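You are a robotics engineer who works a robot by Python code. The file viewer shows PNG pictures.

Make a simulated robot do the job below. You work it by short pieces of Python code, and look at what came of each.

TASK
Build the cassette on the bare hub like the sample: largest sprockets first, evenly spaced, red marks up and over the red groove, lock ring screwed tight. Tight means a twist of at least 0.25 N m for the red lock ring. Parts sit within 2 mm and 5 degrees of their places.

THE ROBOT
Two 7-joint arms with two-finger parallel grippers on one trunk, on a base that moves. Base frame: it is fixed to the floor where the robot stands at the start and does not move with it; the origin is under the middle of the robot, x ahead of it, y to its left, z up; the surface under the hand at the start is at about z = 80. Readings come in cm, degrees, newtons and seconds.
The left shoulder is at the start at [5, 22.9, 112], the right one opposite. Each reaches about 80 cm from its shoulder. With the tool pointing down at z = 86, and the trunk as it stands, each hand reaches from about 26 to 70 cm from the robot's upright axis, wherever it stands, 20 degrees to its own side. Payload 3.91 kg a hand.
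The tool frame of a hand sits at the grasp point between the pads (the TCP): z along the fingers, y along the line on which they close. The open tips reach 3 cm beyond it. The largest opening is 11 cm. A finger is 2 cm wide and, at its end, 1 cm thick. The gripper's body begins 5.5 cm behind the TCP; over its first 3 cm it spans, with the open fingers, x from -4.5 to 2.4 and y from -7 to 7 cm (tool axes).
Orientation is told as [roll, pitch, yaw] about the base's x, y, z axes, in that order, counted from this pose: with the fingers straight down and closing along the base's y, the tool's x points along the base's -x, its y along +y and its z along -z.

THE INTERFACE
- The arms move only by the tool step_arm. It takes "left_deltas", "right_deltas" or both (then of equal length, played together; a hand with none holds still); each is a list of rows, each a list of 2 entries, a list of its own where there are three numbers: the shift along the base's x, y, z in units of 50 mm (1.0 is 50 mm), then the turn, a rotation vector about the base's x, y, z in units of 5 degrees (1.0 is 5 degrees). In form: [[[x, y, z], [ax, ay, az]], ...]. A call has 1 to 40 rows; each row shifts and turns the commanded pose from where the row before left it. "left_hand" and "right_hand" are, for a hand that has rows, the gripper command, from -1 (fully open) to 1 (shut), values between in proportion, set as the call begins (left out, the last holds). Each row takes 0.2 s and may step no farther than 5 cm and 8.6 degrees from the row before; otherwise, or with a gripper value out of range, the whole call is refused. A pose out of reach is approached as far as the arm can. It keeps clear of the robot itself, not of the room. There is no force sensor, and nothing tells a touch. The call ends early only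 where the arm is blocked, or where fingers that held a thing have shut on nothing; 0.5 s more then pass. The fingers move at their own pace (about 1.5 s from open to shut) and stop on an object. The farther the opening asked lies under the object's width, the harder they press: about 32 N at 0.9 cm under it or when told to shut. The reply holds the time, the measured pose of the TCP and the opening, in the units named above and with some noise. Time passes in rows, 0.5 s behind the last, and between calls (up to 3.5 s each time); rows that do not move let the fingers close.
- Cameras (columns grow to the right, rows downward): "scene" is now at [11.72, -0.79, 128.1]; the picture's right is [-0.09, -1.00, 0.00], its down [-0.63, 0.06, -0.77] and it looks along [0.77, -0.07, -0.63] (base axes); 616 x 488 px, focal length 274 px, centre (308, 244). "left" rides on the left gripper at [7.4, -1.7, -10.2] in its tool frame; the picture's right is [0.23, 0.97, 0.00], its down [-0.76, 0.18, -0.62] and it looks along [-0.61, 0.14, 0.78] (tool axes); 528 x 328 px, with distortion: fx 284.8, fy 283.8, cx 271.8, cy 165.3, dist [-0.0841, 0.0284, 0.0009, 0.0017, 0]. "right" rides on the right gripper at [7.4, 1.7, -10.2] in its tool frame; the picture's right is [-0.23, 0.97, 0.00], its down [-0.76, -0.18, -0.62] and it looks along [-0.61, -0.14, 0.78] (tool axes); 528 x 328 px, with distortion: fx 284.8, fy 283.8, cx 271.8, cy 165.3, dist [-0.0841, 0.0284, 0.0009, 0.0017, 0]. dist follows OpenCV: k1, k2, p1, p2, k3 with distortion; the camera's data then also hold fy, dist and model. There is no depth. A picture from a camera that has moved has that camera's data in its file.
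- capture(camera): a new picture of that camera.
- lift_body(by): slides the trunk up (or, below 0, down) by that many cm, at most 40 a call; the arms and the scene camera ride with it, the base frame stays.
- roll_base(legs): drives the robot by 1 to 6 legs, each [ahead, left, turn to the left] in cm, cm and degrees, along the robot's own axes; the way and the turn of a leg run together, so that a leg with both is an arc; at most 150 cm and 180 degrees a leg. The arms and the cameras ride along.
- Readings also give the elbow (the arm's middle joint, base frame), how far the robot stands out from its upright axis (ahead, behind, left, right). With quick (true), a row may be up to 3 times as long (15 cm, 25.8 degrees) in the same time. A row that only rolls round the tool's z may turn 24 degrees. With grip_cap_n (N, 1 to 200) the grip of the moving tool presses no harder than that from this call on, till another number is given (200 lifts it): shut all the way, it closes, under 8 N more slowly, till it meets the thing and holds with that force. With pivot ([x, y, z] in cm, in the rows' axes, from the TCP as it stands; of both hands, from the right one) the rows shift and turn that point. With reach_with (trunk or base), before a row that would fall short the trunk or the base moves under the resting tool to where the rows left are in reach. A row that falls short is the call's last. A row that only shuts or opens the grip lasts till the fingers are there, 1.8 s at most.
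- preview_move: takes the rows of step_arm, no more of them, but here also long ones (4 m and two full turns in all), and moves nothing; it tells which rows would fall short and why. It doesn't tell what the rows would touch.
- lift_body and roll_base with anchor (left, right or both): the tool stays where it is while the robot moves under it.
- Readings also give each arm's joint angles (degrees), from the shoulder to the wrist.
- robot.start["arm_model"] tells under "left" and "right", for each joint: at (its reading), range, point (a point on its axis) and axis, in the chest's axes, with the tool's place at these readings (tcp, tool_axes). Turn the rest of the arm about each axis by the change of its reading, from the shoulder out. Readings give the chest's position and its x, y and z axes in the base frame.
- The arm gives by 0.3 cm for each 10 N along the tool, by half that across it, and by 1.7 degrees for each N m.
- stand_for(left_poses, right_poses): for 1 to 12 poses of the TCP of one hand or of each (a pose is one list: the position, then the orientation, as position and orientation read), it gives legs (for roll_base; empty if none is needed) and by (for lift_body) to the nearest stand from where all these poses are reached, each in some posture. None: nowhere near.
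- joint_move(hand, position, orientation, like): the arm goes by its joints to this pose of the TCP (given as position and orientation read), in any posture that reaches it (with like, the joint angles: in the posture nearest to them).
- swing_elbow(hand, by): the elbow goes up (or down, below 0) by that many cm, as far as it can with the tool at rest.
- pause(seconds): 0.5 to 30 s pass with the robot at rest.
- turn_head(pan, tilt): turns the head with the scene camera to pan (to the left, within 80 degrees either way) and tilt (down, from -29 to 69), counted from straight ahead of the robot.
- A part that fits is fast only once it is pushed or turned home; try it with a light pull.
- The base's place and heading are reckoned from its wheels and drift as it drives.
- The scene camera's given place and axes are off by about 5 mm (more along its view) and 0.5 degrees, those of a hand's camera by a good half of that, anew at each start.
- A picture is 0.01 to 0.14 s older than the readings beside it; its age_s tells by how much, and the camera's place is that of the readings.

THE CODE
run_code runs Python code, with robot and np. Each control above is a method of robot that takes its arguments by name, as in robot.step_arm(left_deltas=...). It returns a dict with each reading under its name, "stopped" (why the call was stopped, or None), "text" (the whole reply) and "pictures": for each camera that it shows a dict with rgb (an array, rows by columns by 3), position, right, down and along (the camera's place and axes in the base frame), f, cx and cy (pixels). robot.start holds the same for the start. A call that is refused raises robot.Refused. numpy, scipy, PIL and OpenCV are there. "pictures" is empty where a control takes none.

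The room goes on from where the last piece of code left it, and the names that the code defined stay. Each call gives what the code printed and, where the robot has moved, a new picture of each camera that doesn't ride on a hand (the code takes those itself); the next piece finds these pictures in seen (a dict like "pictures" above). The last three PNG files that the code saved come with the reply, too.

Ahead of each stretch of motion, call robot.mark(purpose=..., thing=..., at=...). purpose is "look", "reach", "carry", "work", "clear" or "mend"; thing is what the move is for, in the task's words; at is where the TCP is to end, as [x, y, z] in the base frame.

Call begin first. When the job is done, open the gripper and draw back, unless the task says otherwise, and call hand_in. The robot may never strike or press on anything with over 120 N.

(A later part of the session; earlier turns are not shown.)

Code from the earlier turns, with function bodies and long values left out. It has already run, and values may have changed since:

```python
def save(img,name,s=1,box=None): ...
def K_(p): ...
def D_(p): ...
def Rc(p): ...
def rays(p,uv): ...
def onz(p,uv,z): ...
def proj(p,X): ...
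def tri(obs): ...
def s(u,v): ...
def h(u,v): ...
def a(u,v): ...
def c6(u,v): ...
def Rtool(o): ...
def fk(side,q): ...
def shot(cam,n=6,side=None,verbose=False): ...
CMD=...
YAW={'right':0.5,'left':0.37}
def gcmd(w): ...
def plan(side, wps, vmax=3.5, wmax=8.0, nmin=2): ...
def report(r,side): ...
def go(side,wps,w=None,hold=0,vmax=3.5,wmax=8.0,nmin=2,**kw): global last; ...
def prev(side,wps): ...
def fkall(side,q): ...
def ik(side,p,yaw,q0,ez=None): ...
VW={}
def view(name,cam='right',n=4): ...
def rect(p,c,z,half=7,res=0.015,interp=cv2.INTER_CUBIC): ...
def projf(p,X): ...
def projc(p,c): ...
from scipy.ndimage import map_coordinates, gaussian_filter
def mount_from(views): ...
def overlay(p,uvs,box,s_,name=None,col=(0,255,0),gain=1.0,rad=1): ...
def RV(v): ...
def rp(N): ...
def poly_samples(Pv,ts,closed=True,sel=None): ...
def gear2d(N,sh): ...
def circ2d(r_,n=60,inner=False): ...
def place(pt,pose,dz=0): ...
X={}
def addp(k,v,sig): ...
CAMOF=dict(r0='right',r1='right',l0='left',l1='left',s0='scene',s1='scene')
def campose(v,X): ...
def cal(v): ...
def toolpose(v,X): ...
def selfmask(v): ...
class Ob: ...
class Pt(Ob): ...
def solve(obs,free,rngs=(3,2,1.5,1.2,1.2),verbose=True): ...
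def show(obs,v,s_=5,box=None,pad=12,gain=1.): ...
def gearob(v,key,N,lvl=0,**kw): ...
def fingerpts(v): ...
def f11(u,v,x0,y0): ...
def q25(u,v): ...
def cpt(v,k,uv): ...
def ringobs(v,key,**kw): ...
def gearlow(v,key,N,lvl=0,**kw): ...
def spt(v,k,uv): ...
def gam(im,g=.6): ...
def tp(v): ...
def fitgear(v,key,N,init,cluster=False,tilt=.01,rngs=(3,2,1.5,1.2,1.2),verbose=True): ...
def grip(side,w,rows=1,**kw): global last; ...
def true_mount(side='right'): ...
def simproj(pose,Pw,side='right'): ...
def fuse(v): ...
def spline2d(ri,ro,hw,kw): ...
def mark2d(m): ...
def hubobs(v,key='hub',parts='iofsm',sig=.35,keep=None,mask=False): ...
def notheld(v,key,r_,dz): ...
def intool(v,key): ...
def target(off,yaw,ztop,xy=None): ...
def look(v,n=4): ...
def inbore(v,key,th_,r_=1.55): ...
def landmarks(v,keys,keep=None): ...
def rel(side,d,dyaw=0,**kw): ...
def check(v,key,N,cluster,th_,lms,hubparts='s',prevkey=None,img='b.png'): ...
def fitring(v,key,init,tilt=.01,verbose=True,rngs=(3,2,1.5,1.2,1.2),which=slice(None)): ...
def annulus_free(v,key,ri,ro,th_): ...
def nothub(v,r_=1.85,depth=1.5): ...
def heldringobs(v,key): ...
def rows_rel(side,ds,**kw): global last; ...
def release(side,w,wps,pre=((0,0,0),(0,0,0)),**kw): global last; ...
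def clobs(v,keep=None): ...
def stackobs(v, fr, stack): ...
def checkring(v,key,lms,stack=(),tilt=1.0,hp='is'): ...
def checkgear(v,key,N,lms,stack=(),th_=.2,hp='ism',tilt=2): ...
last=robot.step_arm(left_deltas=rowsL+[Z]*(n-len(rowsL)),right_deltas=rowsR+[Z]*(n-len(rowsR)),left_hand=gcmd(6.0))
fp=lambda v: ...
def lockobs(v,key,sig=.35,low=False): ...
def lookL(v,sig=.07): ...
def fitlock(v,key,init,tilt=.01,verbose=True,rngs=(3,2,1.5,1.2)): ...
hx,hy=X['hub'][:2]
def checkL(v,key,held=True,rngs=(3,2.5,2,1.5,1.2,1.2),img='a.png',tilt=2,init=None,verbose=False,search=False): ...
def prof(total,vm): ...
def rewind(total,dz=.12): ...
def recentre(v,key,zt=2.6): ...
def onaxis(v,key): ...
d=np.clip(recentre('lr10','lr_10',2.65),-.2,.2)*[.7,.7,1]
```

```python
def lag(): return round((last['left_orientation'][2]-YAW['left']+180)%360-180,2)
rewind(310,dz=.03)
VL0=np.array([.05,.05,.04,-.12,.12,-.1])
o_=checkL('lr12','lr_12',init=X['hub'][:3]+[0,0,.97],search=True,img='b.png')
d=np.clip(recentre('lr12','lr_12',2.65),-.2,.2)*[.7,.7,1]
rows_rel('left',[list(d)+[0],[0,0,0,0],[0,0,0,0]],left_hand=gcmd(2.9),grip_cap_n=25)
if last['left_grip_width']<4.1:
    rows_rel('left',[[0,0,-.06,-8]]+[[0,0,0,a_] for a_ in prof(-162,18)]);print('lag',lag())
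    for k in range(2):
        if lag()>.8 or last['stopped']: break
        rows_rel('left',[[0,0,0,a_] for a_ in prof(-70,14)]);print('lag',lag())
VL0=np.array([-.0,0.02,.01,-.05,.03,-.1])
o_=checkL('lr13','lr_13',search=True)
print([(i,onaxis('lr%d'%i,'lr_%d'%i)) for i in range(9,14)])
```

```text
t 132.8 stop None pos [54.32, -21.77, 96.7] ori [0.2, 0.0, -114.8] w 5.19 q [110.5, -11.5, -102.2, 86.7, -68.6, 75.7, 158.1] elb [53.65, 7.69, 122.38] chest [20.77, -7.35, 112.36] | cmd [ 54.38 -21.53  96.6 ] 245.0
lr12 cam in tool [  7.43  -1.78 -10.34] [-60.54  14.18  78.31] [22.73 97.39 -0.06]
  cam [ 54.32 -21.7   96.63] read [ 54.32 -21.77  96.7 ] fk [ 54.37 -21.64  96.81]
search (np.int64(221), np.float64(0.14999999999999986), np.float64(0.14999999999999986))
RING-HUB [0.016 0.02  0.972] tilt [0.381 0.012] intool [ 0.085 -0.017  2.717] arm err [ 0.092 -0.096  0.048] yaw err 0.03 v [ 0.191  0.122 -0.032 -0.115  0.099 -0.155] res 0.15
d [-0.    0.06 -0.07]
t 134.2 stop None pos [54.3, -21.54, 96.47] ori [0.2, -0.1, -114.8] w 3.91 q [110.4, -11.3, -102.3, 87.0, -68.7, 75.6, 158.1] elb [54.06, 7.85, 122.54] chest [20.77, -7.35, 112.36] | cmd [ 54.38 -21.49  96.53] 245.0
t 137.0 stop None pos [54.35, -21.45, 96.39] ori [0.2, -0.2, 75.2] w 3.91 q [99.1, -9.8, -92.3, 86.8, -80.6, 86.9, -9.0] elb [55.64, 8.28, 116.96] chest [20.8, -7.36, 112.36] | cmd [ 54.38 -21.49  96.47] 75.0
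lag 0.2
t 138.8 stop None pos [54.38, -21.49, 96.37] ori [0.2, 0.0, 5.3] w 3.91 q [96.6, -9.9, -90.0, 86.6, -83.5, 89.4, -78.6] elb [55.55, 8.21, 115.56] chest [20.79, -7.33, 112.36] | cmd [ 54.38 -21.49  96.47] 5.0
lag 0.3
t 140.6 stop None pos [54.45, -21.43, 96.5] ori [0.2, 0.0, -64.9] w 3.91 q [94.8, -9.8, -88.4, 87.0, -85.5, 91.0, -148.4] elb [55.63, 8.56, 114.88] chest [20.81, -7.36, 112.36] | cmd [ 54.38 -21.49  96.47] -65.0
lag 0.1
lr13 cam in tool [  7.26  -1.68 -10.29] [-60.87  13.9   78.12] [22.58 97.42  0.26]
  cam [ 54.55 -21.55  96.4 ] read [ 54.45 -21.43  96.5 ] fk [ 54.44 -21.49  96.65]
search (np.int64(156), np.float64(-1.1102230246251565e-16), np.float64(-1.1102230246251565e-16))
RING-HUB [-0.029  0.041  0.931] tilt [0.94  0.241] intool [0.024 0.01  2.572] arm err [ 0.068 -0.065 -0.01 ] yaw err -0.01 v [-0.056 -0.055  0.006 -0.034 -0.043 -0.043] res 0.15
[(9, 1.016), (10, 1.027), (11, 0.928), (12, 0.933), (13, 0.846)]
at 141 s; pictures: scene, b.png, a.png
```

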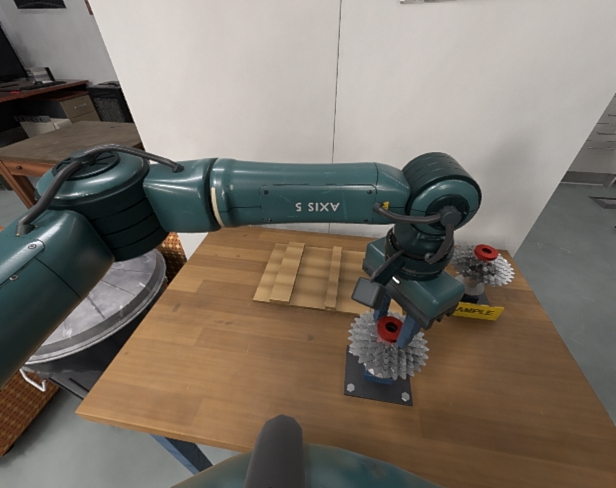

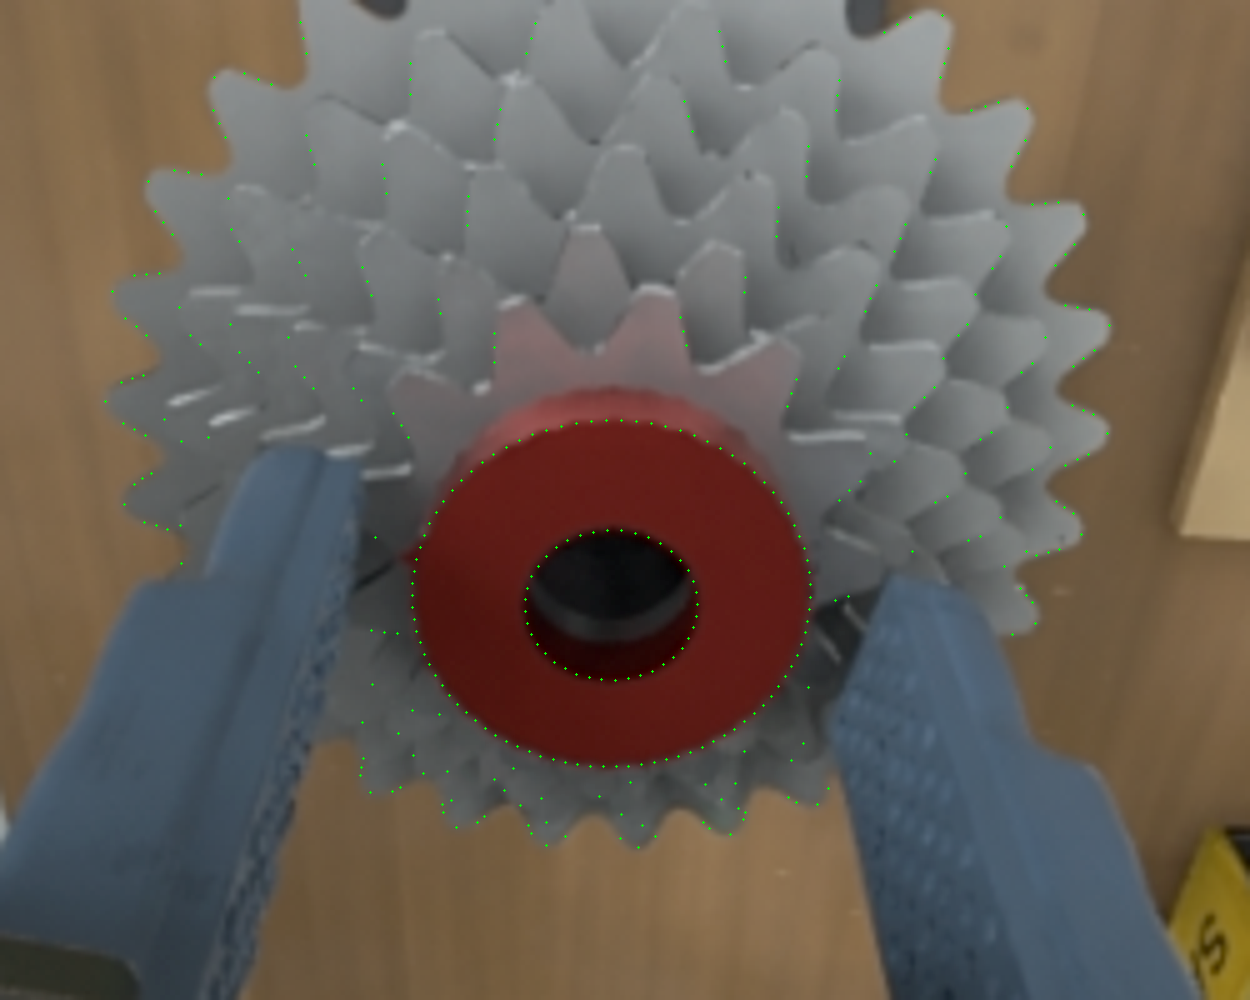

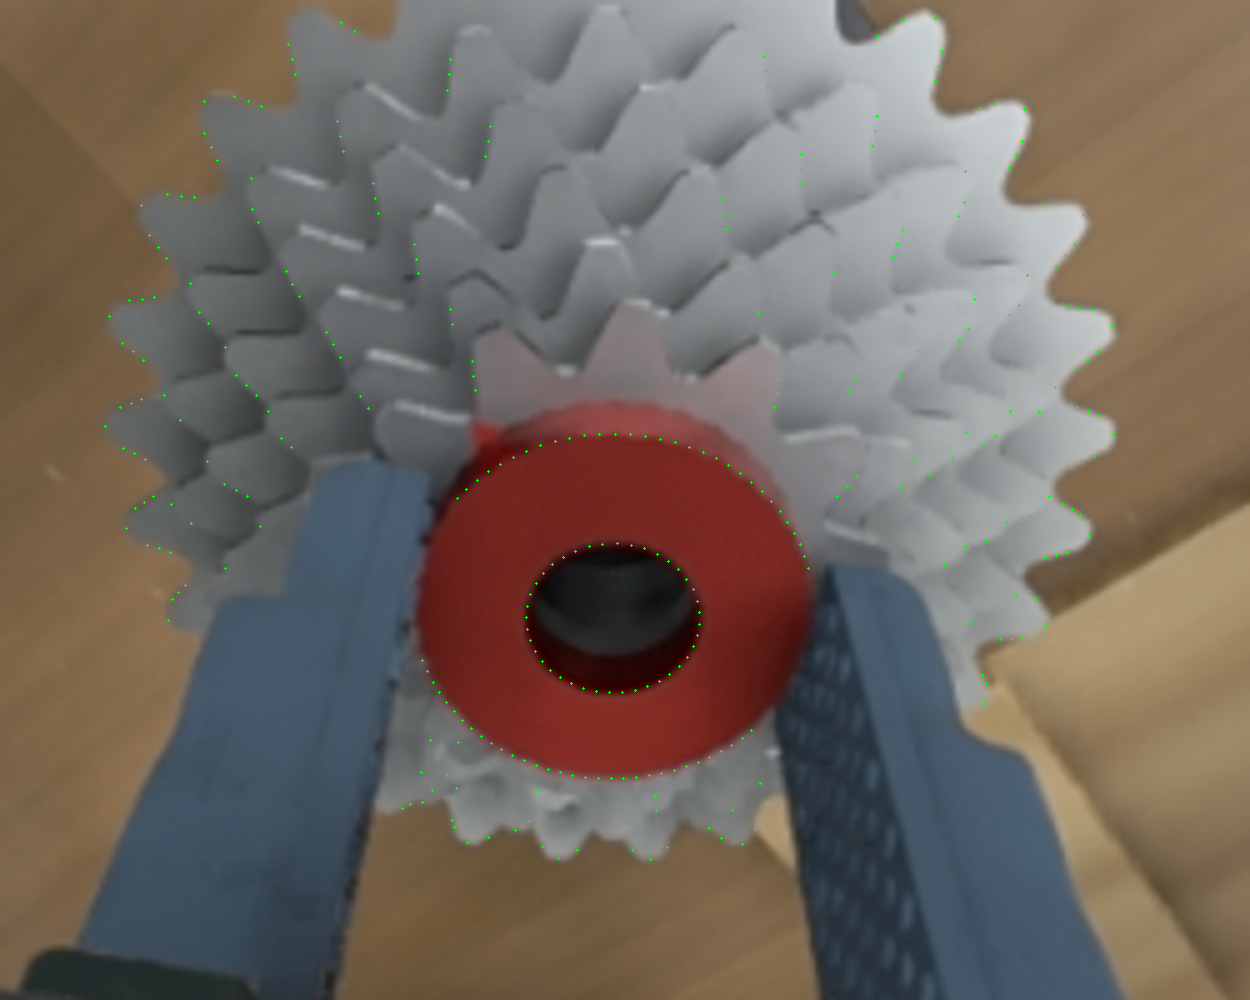

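```python
rewind(310,dz=.02)
VL0=np.array([.08,.08,.02,-.12,.12,-.1])
o_=checkL('lr14','lr_14',init=X['hub'][:3]+[0,0,.88],search=True,img='b.png')
d=np.clip(recentre('lr14','lr_14',2.65),-.2,.2)*[.7,.7,1]
rows_rel('left',[list(d)+[0],[0,0,0,0],[0,0,0,0]],left_hand=gcmd(2.9),grip_cap_n=25)
robot.mark(purpose="work",thing="tighten the red lock ring",at=[float(hx),float(hy),96.4])
idx=15
if last['left_grip_width']<4.1:
    for k in range(4):
        rows_rel('left',[[0,0,0,a_] for a_ in prof(-70,13)])
        VL0=np.array([.05,0.0,.01,-.1,.08,-.1])
        o_=checkL('lr%d'%idx,'lr_%d'%idx,search=True);print('lag',lag(),'height',onaxis('lr%d'%idx,'lr_%d'%idx));idx+=1
        if lag()>.8 or last['stopped']: break
```

```text
t 144.8 stop None pos [54.44, -21.45, 96.55] ori [0.1, -0.2, -114.7] w 5.19 q [110.6, -11.2, -102.4, 87.0, -68.4, 75.4, 158.1] elb [53.81, 7.87, 122.18] chest [20.77, -7.35, 112.29] | cmd [ 54.38 -21.49  96.49] 245.0
lr14 cam in tool [  7.36  -1.67 -10.25] [-60.51  14.25  78.33] [22.75 97.38 -0.13]
  cam [ 54.52 -21.5   96.39] read [ 54.44 -21.45  96.55] fk [ 54.4  -21.49  96.69]
search (np.int64(213), np.float64(-1.1102230246251565e-16), np.float64(-0.15000000000000008))
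RING-HUB [0.016 0.023 0.896] tilt [0.514 0.117] intool [-0.038 -0.003  2.69 ] arm err [ 0.141 -0.014  0.052] yaw err 0.25 v [ 0.061 -0.016  0.064 -0.086  0.087 -0.043] res 0.15
d [-0.04 -0.06 -0.04]
t 146.2 stop None pos [54.42, -21.44, 96.55] ori [0.1, -0.2, -114.7] w 3.88 q [110.5, -11.2, -102.4, 87.0, -68.3, 75.5, 158.1] elb [53.81, 7.87, 122.18] chest [20.77, -7.35, 112.29] | cmd [ 54.35 -21.53  96.45] 245.0
t 147.9 stop None pos [54.41, -21.44, 96.53] ori [0.2, 0.0, 175.3] w 3.88 q [105.0, -10.3, -97.4, 87.0, -74.7, 81.0, 90.0] elb [54.94, 8.21, 119.62] chest [20.8, -7.35, 112.29] | cmd [ 54.35 -21.53  96.45] 175.0
lr15 cam in tool [  7.37  -1.62 -10.37] [-60.59  13.88  78.33] [22.55 97.42  0.19]
  cam [ 54.39 -21.53  96.49] read [ 54.41 -21.44  96.53] fk [ 54.42 -21.45  96.67]
search (np.int64(178), np.float64(0.14999999999999986), np.float64(-1.1102230246251565e-16))
RING-HUB [0.049 0.009 0.915] tilt [ 0.195 -1.004] intool [-0.016  0.007  2.633] arm err [ 0.202 -0.019  0.055] yaw err 0.43 v [ 0.164 -0.028 -0.013 -0.06   0.105  0.205] res 0.15
lag 0.3 height 0.831
t 149.7 stop None pos [54.41, -21.48, 96.56] ori [-0.4, -0.1, 105.2] w 3.84 q [101.0, -10.1, -93.7, 86.9, -79.3, 85.3, 21.0] elb [55.25, 8.22, 117.8] chest [20.8, -7.35, 112.3] | cmd [ 54.35 -21.53  96.45] 105.0
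lr16 cam in tool [  7.44  -1.65 -10.31] [-60.65  14.17  78.23] [22.6  97.41 -0.13]
  cam [ 54.33 -21.55  96.47] read [ 54.41 -21.48  96.56] fk [ 54.45 -21.49  96.73]
search (np.int64(211), np.float64(0.14999999999999986), np.float64(-0.15000000000000008))
RING-HUB [ 0.028 -0.043  0.893] tilt [-0.907 -0.071] intool [-0.059  0.005  2.677] arm err [ 0.169 -0.143  0.076] yaw err 0.16 v [ 0.162 -0.134  0.023 -0.112  0.068  0.016] res 0.15
lag 0.2 height 0.806
t 151.4 stop None pos [54.28, -21.62, 96.67] ori [-0.1, -0.1, 35.7] w 3.85 q [97.8, -10.0, -90.8, 86.9, -82.3, 88.2, -47.9] elb [55.93, 8.27, 116.19] chest [20.75, -7.35, 112.3] | cmd [ 54.35 -21.53  96.45] 35.0
lr17 cam in tool [  7.41  -1.76 -10.19] [-60.68  14.17  78.21] [22.66 97.4  -0.06]
  cam [ 54.28 -21.64  96.46] read [ 54.28 -21.62  96.67] fk [ 54.25 -21.61  96.74]
search (np.int64(149), np.float64(-1.1102230246251565e-16), np.float64(-1.1102230246251565e-16))
RING-HUB [-0.029 -0.036  0.893] tilt [-0.379  0.581] intool [-0.232  0.016  2.71 ] arm err [-0.072 -0.225  0.109] yaw err 0.73 v [ 0.03  -0.131  0.008  0.007  0.139  0.065] res 0.15
lag 0.7 height 0.815
t 153.3 stop None pos [54.41, -21.45, 96.5] ori [0.0, 0.0, -34.4] w 3.92 q [95.6, -10.0, -88.9, 86.5, -84.4, 90.6, -118.3] elb [55.75, 8.48, 115.14] chest [20.77, -7.32, 112.3] | cmd [ 54.35 -21.53  96.45] -35.0
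lr18 cam in tool [  7.17  -1.77 -10.41] [-60.42  14.22  78.4 ] [22.69 97.39 -0.18]
  cam [ 54.55 -21.57  96.49] read [ 54.41 -21.45  96.5 ] fk [ 54.42 -21.5   96.72]
search (np.int64(181), np.float64(-1.1102230246251565e-16), np.float64(-1.1102230246251565e-16))
RING-HUB [-0.051  0.02   0.914] tilt [0.624 0.838] intool [0.006 0.006 2.658] arm err [ 0.089 -0.032  0.078] yaw err 0.48 v [-0.036 -0.035  0.037 -0.043  0.015 -0.088] res 0.15
lag 0.6 height 0.819
at 153 s; pictures: scene, b.png, a.png
```

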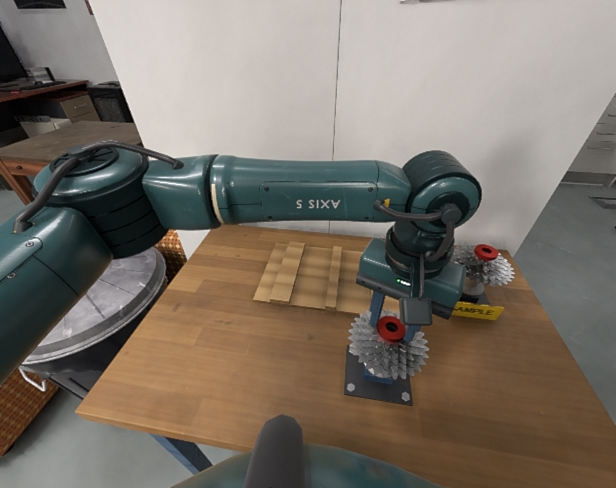

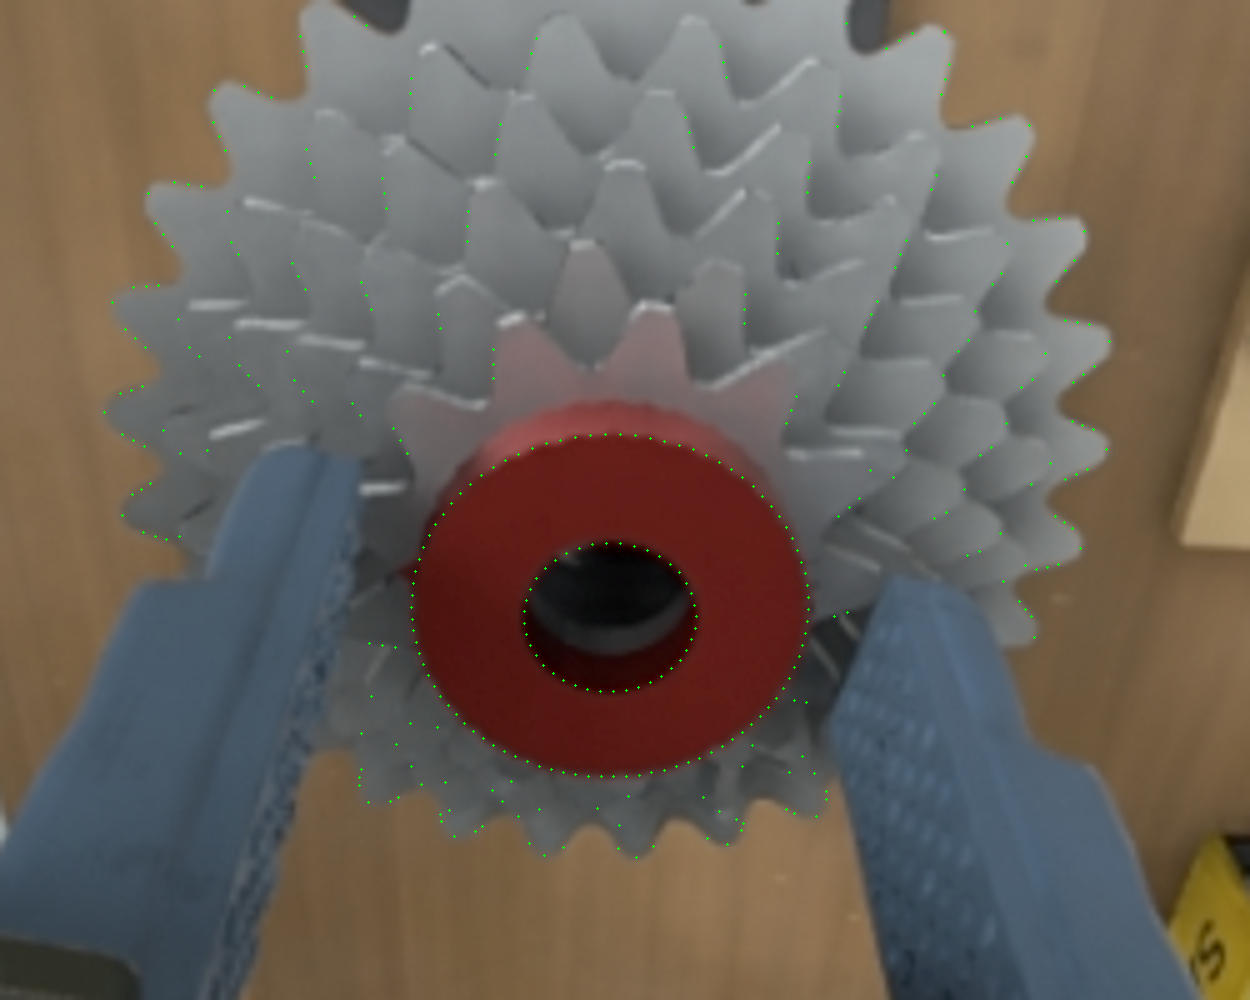

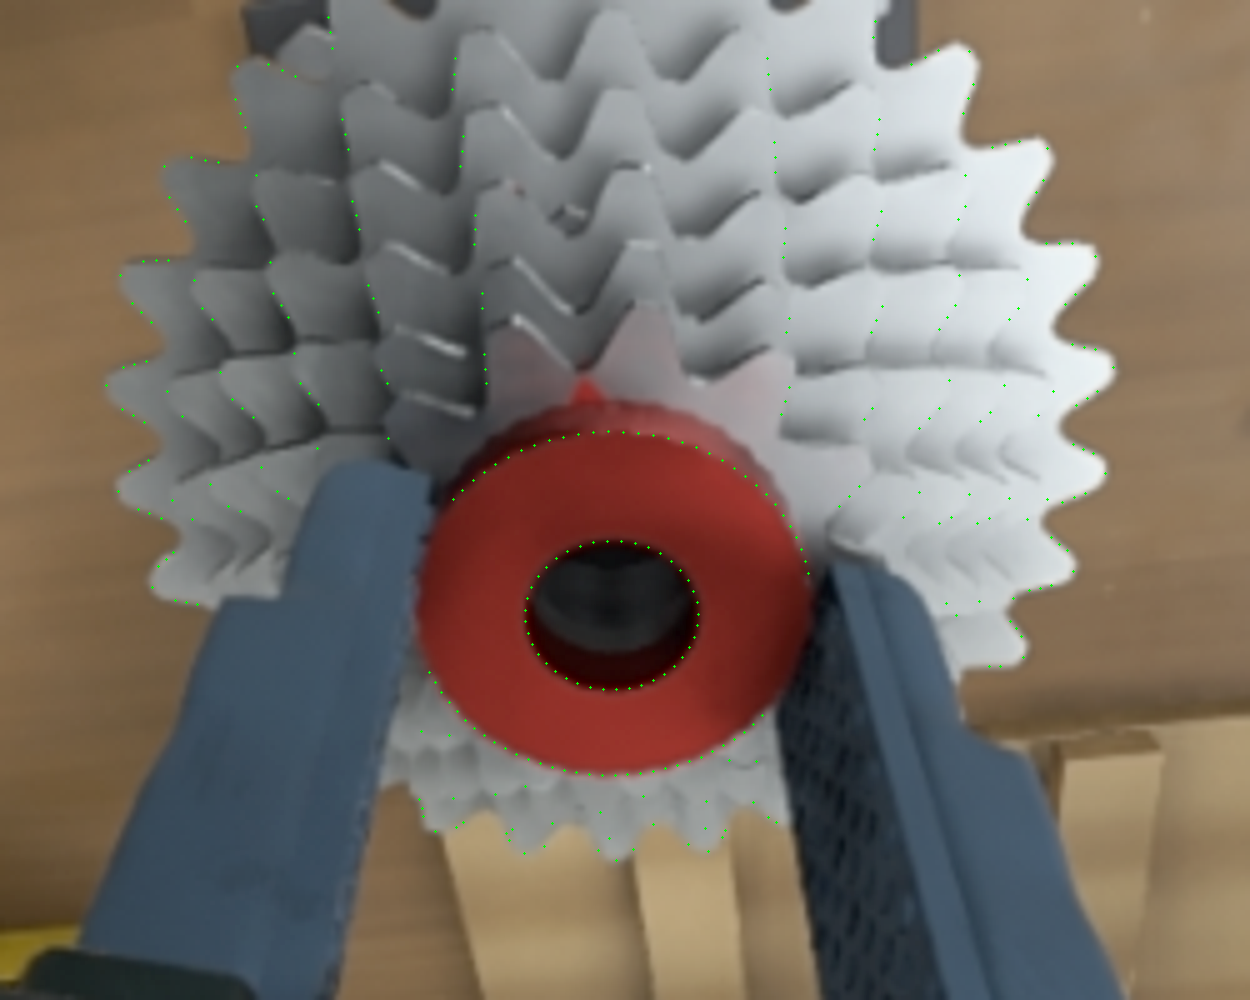

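```python
def knurl(v,key,dz=0,Ns=range(20,61),span=55):
    t,_=campose(v,X);c_=X[key][:3];az=np.degrees(np.arctan2(*(t-c_)[1::-1]))
    an=np.radians(az+np.arange(-span,span,.5));rr=np.arange(1.83,2.15,.005)
    pose=np.r_[X[key],0,0][:6]
    P_=place((np.stack([rr[None]*np.cos(an)[:,None],rr[None]*np.sin(an)[:,None]],-1).reshape(-1,2),np.zeros((len(an)*len(rr),2))),pose,dz)[0]
    uv=projf(cal(v),P_);im=VW[v]['img']@np.array([.3,.59,.11])
    I=map_coordinates(im,[uv[:,1],uv[:,0]],order=3).reshape(len(an),len(rr))
    sg=np.sign(I[:,:10].mean()-I[:,-10:].mean());m=I.mean(1)*sg;m=(m-gaussian_filter(m,12))*np.hanning(len(m))
    return {N:(m*np.exp(-1j*N*an)).sum()/len(m) for N in Ns}
for i in [1,13,14,15,16,17,18]:
    for dz in (0,-.8):
        k=knurl('lr%d'%i,'lr_%d'%i,dz);b=max(k,key=lambda N:abs(k[N]));print(i,dz,b,round(abs(k[b]),2),[(N,round(abs(k[N]),2),round(-np.degrees(np.angle(k[N]))/N%(360/N),1)) for N in (36,40)])
save(np.vstack([np.hstack([gam(rect(cal('lr%d'%i),X['hub'],X['hub'][2]+.03,2.8,.011),.8) for i in row]) for row in ([13,14,15],[16,17,18])]),'a.png')
```

```text
1 0 36 0.9 [(36, np.float64(0.9), np.float64(5.6)), (40, np.float64(0.34), np.float64(8.9))]
1 -0.8 57 0.05 [(36, np.float64(0.04), np.float64(8.5)), (40, np.float64(0.03), np.float64(0.7))]
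13 0 39 0.22 [(36, np.float64(0.18), np.float64(8.2)), (40, np.float64(0.22), np.float64(0.9))]
13 -0.8 36 0.34 [(36, np.float64(0.34), np.float64(8.0)), (40, np.float64(0.12), np.float64(1.9))]
14 0 36 0.44 [(36, np.float64(0.44), np.float64(8.0)), (40, np.float64(0.2), np.float64(6.3))]
14 -0.8 37 0.15 [(36, np.float64(0.15), np.float64(8.1)), (40, np.float64(0.12), np.float64(5.3))]
15 0 37 0.37 [(36, np.float64(0.37), np.float64(8.0)), (40, np.float64(0.23), np.float64(8.8))]
15 -0.8 46 0.28 [(36, np.float64(0.05), np.float64(6.1)), (40, np.float64(0.13), np.float64(4.0))]
16 0 36 0.76 [(36, np.float64(0.76), np.float64(6.6)), (40, np.float64(0.27), np.float64(8.4))]
16 -0.8 31 0.06 [(36, np.float64(0.01), np.float64(8.1)), (40, np.float64(0.03), np.float64(2.4))]
17 0 36 0.51 [(36, np.float64(0.51), np.float64(6.6)), (40, np.float64(0.16), np.float64(2.0))]
17 -0.8 35 0.42 [(36, np.float64(0.42), np.float64(6.5)), (40, np.float64(0.23), np.float64(0.6))]
18 0 33 0.27 [(36, np.float64(0.23), np.float64(6.5)), (40, np.float64(0.26), np.float64(2.6))]
18 -0.8 36 0.57 [(36, np.float64(0.57), np.float64(6.1)), (40, np.float64(0.22), np.float64(2.8))]
at 153 s; pictures: a.png
```

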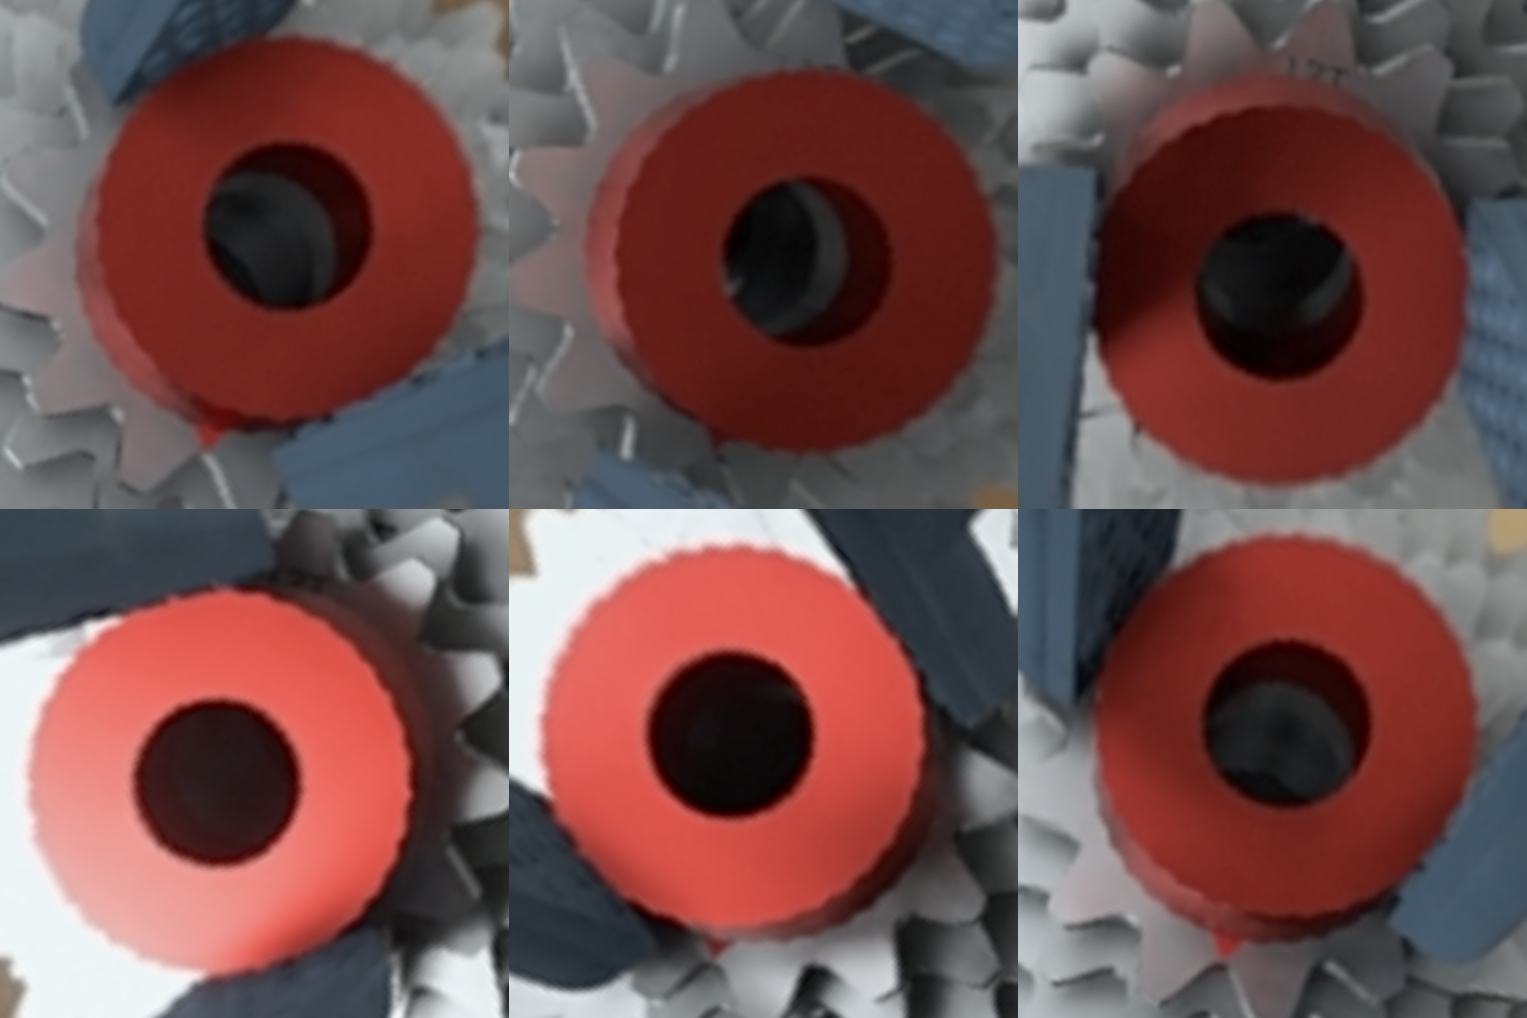

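```python
robot.mark(purpose="work",thing="tighten the red lock ring",at=[float(hx),float(hy),96.4])
rows_rel('left',[[0,0,0,0],[0,0,0,0]]+[[0,0,0,-a_] for a_ in (3,5,7,7,7,6)],left_hand=1,grip_cap_n=200)
print('lag',lag())
VL0=np.array([-.03,-.03,.03,-.05,.02,-.1])
o_=checkL('lr19','lr_19',search=True);print('height',onaxis('lr19','lr_19'))
for dz in (0,-.8):
    k=knurl('lr19','lr_19',dz)[36];print(dz,abs(k),-np.degrees(np.angle(k))/36%10)
```

```text
t 155.3 stop None pos [54.4, -21.5, 96.5] ori [0.2, 0.3, -69.4] w 3.87 q [94.9, -10.2, -88.2, 86.4, -85.3, 91.5, -153.2] elb [55.42, 8.36, 115.13] chest [20.79, -7.34, 112.29] | cmd [ 54.35 -21.53  96.45] -70.0
lag 0.6
lr19 cam in tool [  7.28  -1.68 -10.25] [-60.77  13.96  78.17] [22.67 97.4   0.23]
  cam [ 54.48 -21.6   96.36] read [ 54.4 -21.5  96.5] fk [ 54.43 -21.58  96.74]
search (np.int64(173), np.float64(0.14999999999999986), np.float64(-1.1102230246251565e-16))
RING-HUB [-0.029  0.047  0.924] tilt [1.002 0.24 ] intool [0.028 0.003 2.659] arm err [ 0.109 -0.035  0.089] yaw err 0.68 v [-0.001 -0.014  0.108 -0.053 -0.033  0.12 ] res 0.15
height 0.828
0 0.3143108801649081 6.53163942211223
-0.8 0.3575666559697617 6.4427695868994554
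at 155 s; pictures: scene, a.png
```

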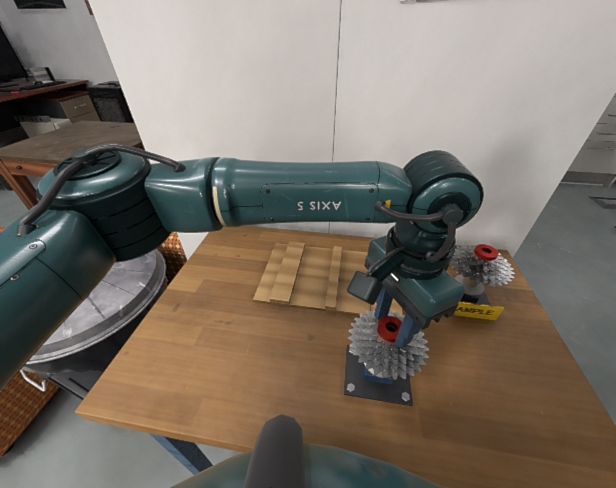

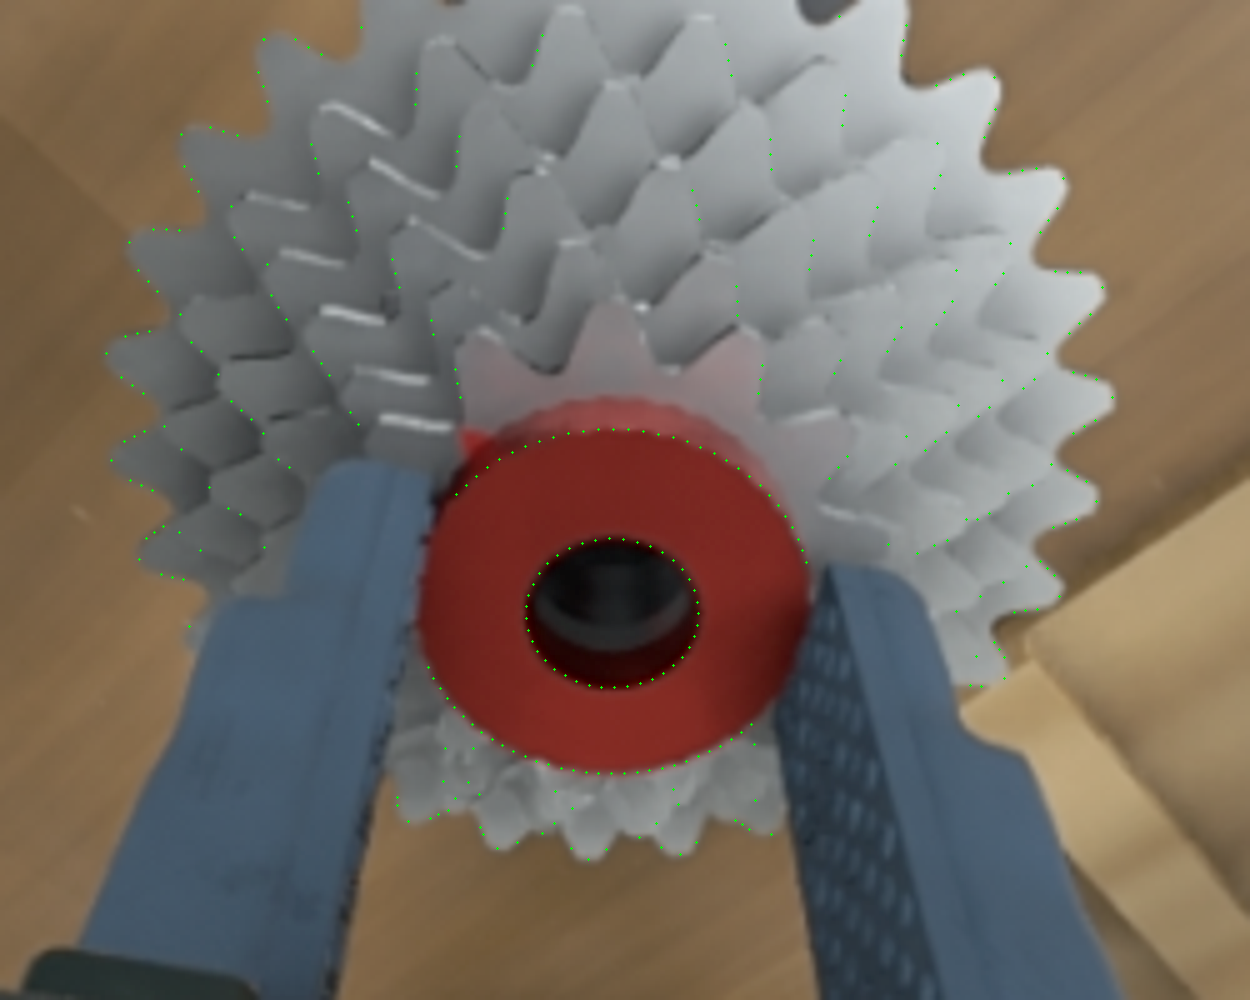

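```python
c=CMD['left']['p'].copy();y_=YAW['left']
robot.mark(purpose="clear",thing="red lock ring",at=[57,-2,108])
release('left',8.0,[(c[0],c[1],100,y_)],pre=[(0,0,0),(0,0,0),(0,0,0)],vmax=2.5)
VL0=np.array([0,0,.03,-.05,.0,-.05])
o_=checkL('lr20','lr_20',init=X['hub'][:3]+[0,0,.85],search=True);print('height',onaxis('lr20','lr_20'))
for dz in (0,-.8):
    k=knurl('lr20','lr_20',dz)[36];print(dz,abs(k),-np.degrees(np.angle(k))/36%10)
go('left',[(55,-16,104,y_+5),(57,-2,108,y_+25)],vmax=3)
# final stack check
for k in ('g18h','g15h','g13h'): addp(k,X[k],[.03,.03,.3,3,.01,.01])
solve(o_,['g18h','g15h','g13h'],rngs=(1.5,1.2),verbose=False)
for k in ('clh','g18h','g15h','g13h'): print(k,X[k][:4]-X['hub'])
VW['s5']=shot('scene',8);CAMOF['s5']='scene'
save(np.hstack([gam(overlay(VW['s5'],[],(440,235,520,315),9),.7),gam(overlay(VW['s5'],[],(348,305,428,385),9),.7)]),'c.png')
print('sample ring top',tri([(cal('r1'),(140+415/10-.5,55+743/10-.5)),(cal('s1'),(370+1080/7-.5,230+124/7-.5)),(cal('s0'),(420+610/14-.5,180+193/14-.5))]),'ours',X['hub'][2]+.82)
```

```text
t 157.5 stop None pos [54.49, -21.57, 100.26] ori [0.0, -0.1, -69.7] w 7.98 q [98.0, -10.2, -84.7, 85.3, -82.4, 94.5, -154.0] elb [55.58, 8.21, 116.73] chest [20.77, -7.35, 112.29] | cmd [ 54.35 -21.53 100.  ] -70.0
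lr20 cam in tool [  7.31  -1.8  -10.22] [-60.59  14.06  78.3 ] [22.47 97.45 -0.1 ]
  cam [ 54.45 -21.66 100.08] read [ 54.49 -21.57 100.26] fk [ 54.46 -21.57 100.27]
search (np.int64(308), np.float64(-1.1102230246251565e-16), np.float64(-1.1102230246251565e-16))
RING-HUB [0.002 0.007 0.827] tilt [-0.023  0.218] intool [0.061 0.039 6.341] arm err [ 0.123 -0.109  0.129] yaw err 0.07 v [ 0.022 -0.028 -0.029  0.06   0.044 -0.132] res 0.15
height 0.816
0 0.22204089086646187 6.608352362872479
-0.8 0.28446907429642954 6.348489304991253
t 159.8 stop None pos [56.82, -1.89, 108.07] ori [-0.3, -0.1, -44.9] w 7.98 q [106.9, 25.5, -80.5, 108.7, -69.6, 100.3, -138.9] elb [52.84, 27.4, 120.81] chest [20.76, -7.34, 112.38] | cmd [ 57.  -2. 108.] -45.0
clh [-0.01 -0.01 -1.45 -0.02]
g18h [ 0.02  0.02 -1.    0.08]
g15h [-0.    0.02 -0.48  0.03]
g13h [ 0.    0.01 -0.01  0.06]
sample ring top (array([ 69.46, -44.74,  93.84]), [array([0.2, 0. ]), array([-0.2,  0. ]), array([ 0.3, -0. ])]) ours 93.78083170116622
at 160 s; pictures: scene, a.png, c.png
```

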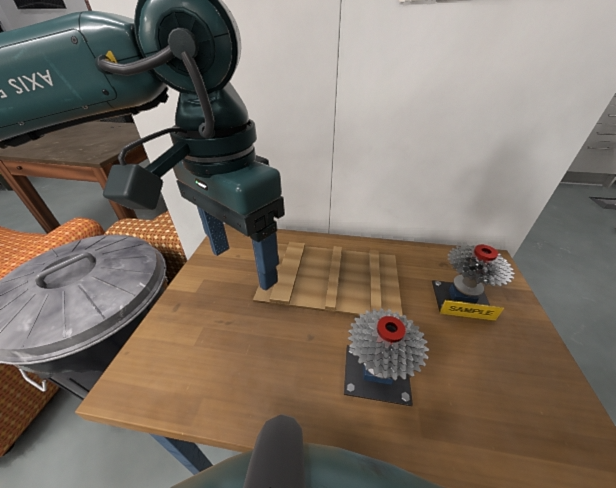

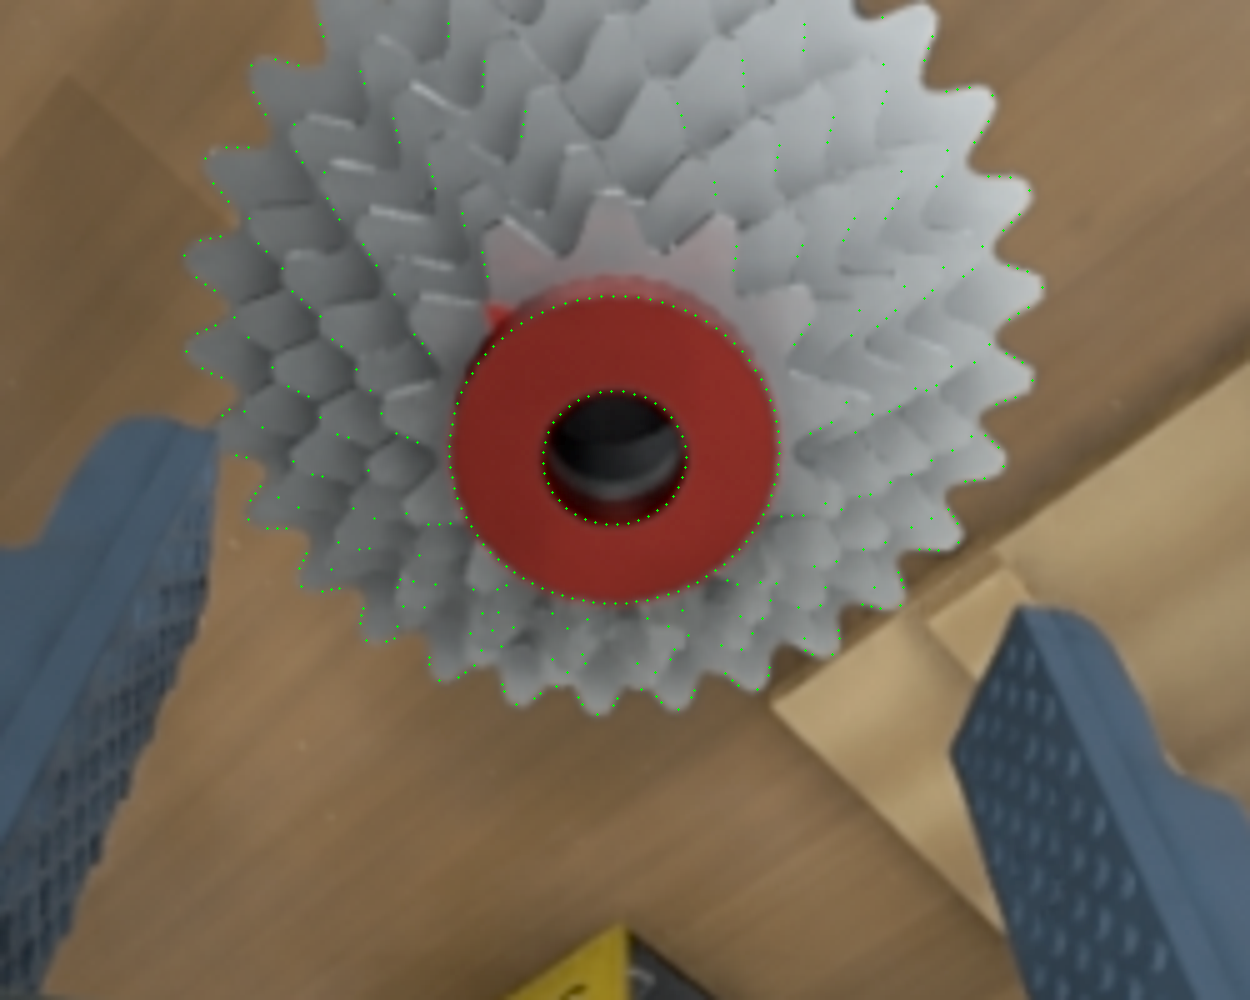

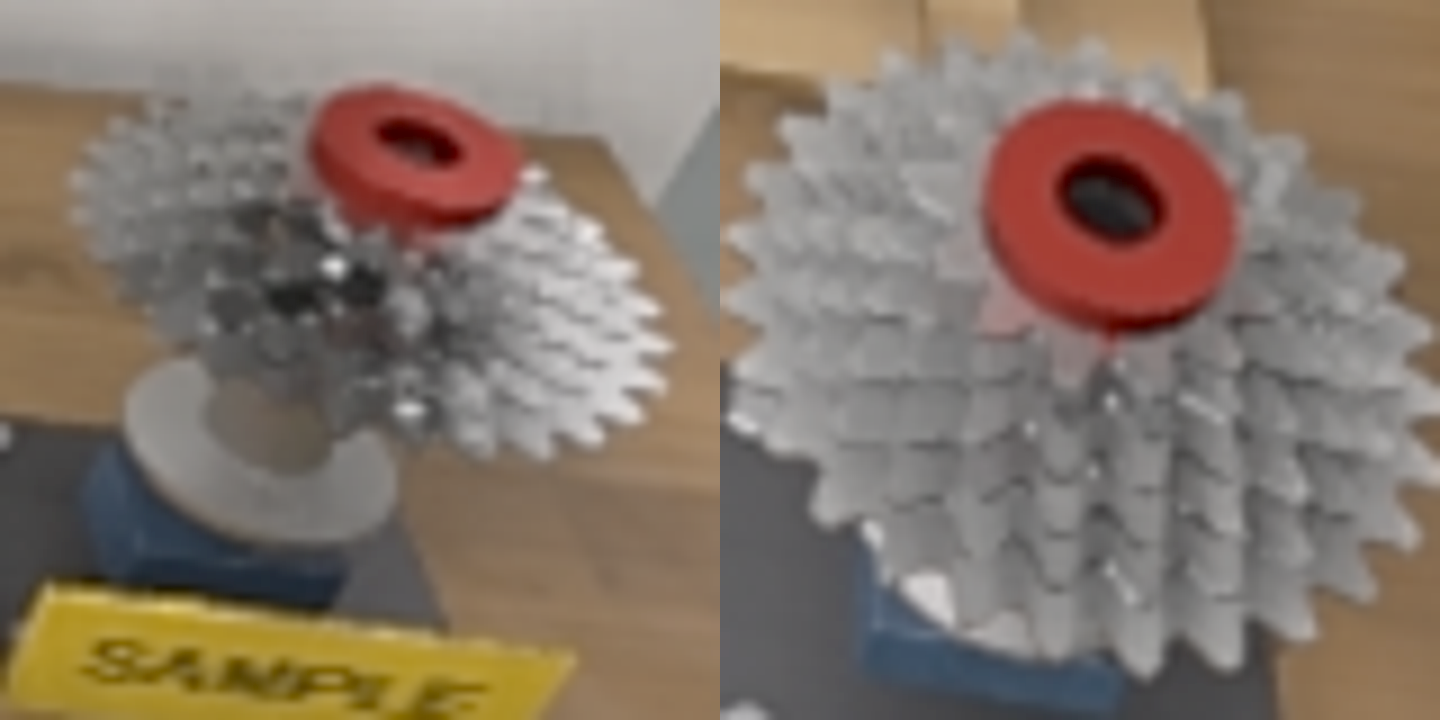

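Request:
hand_in()

```text
Handed in.
```

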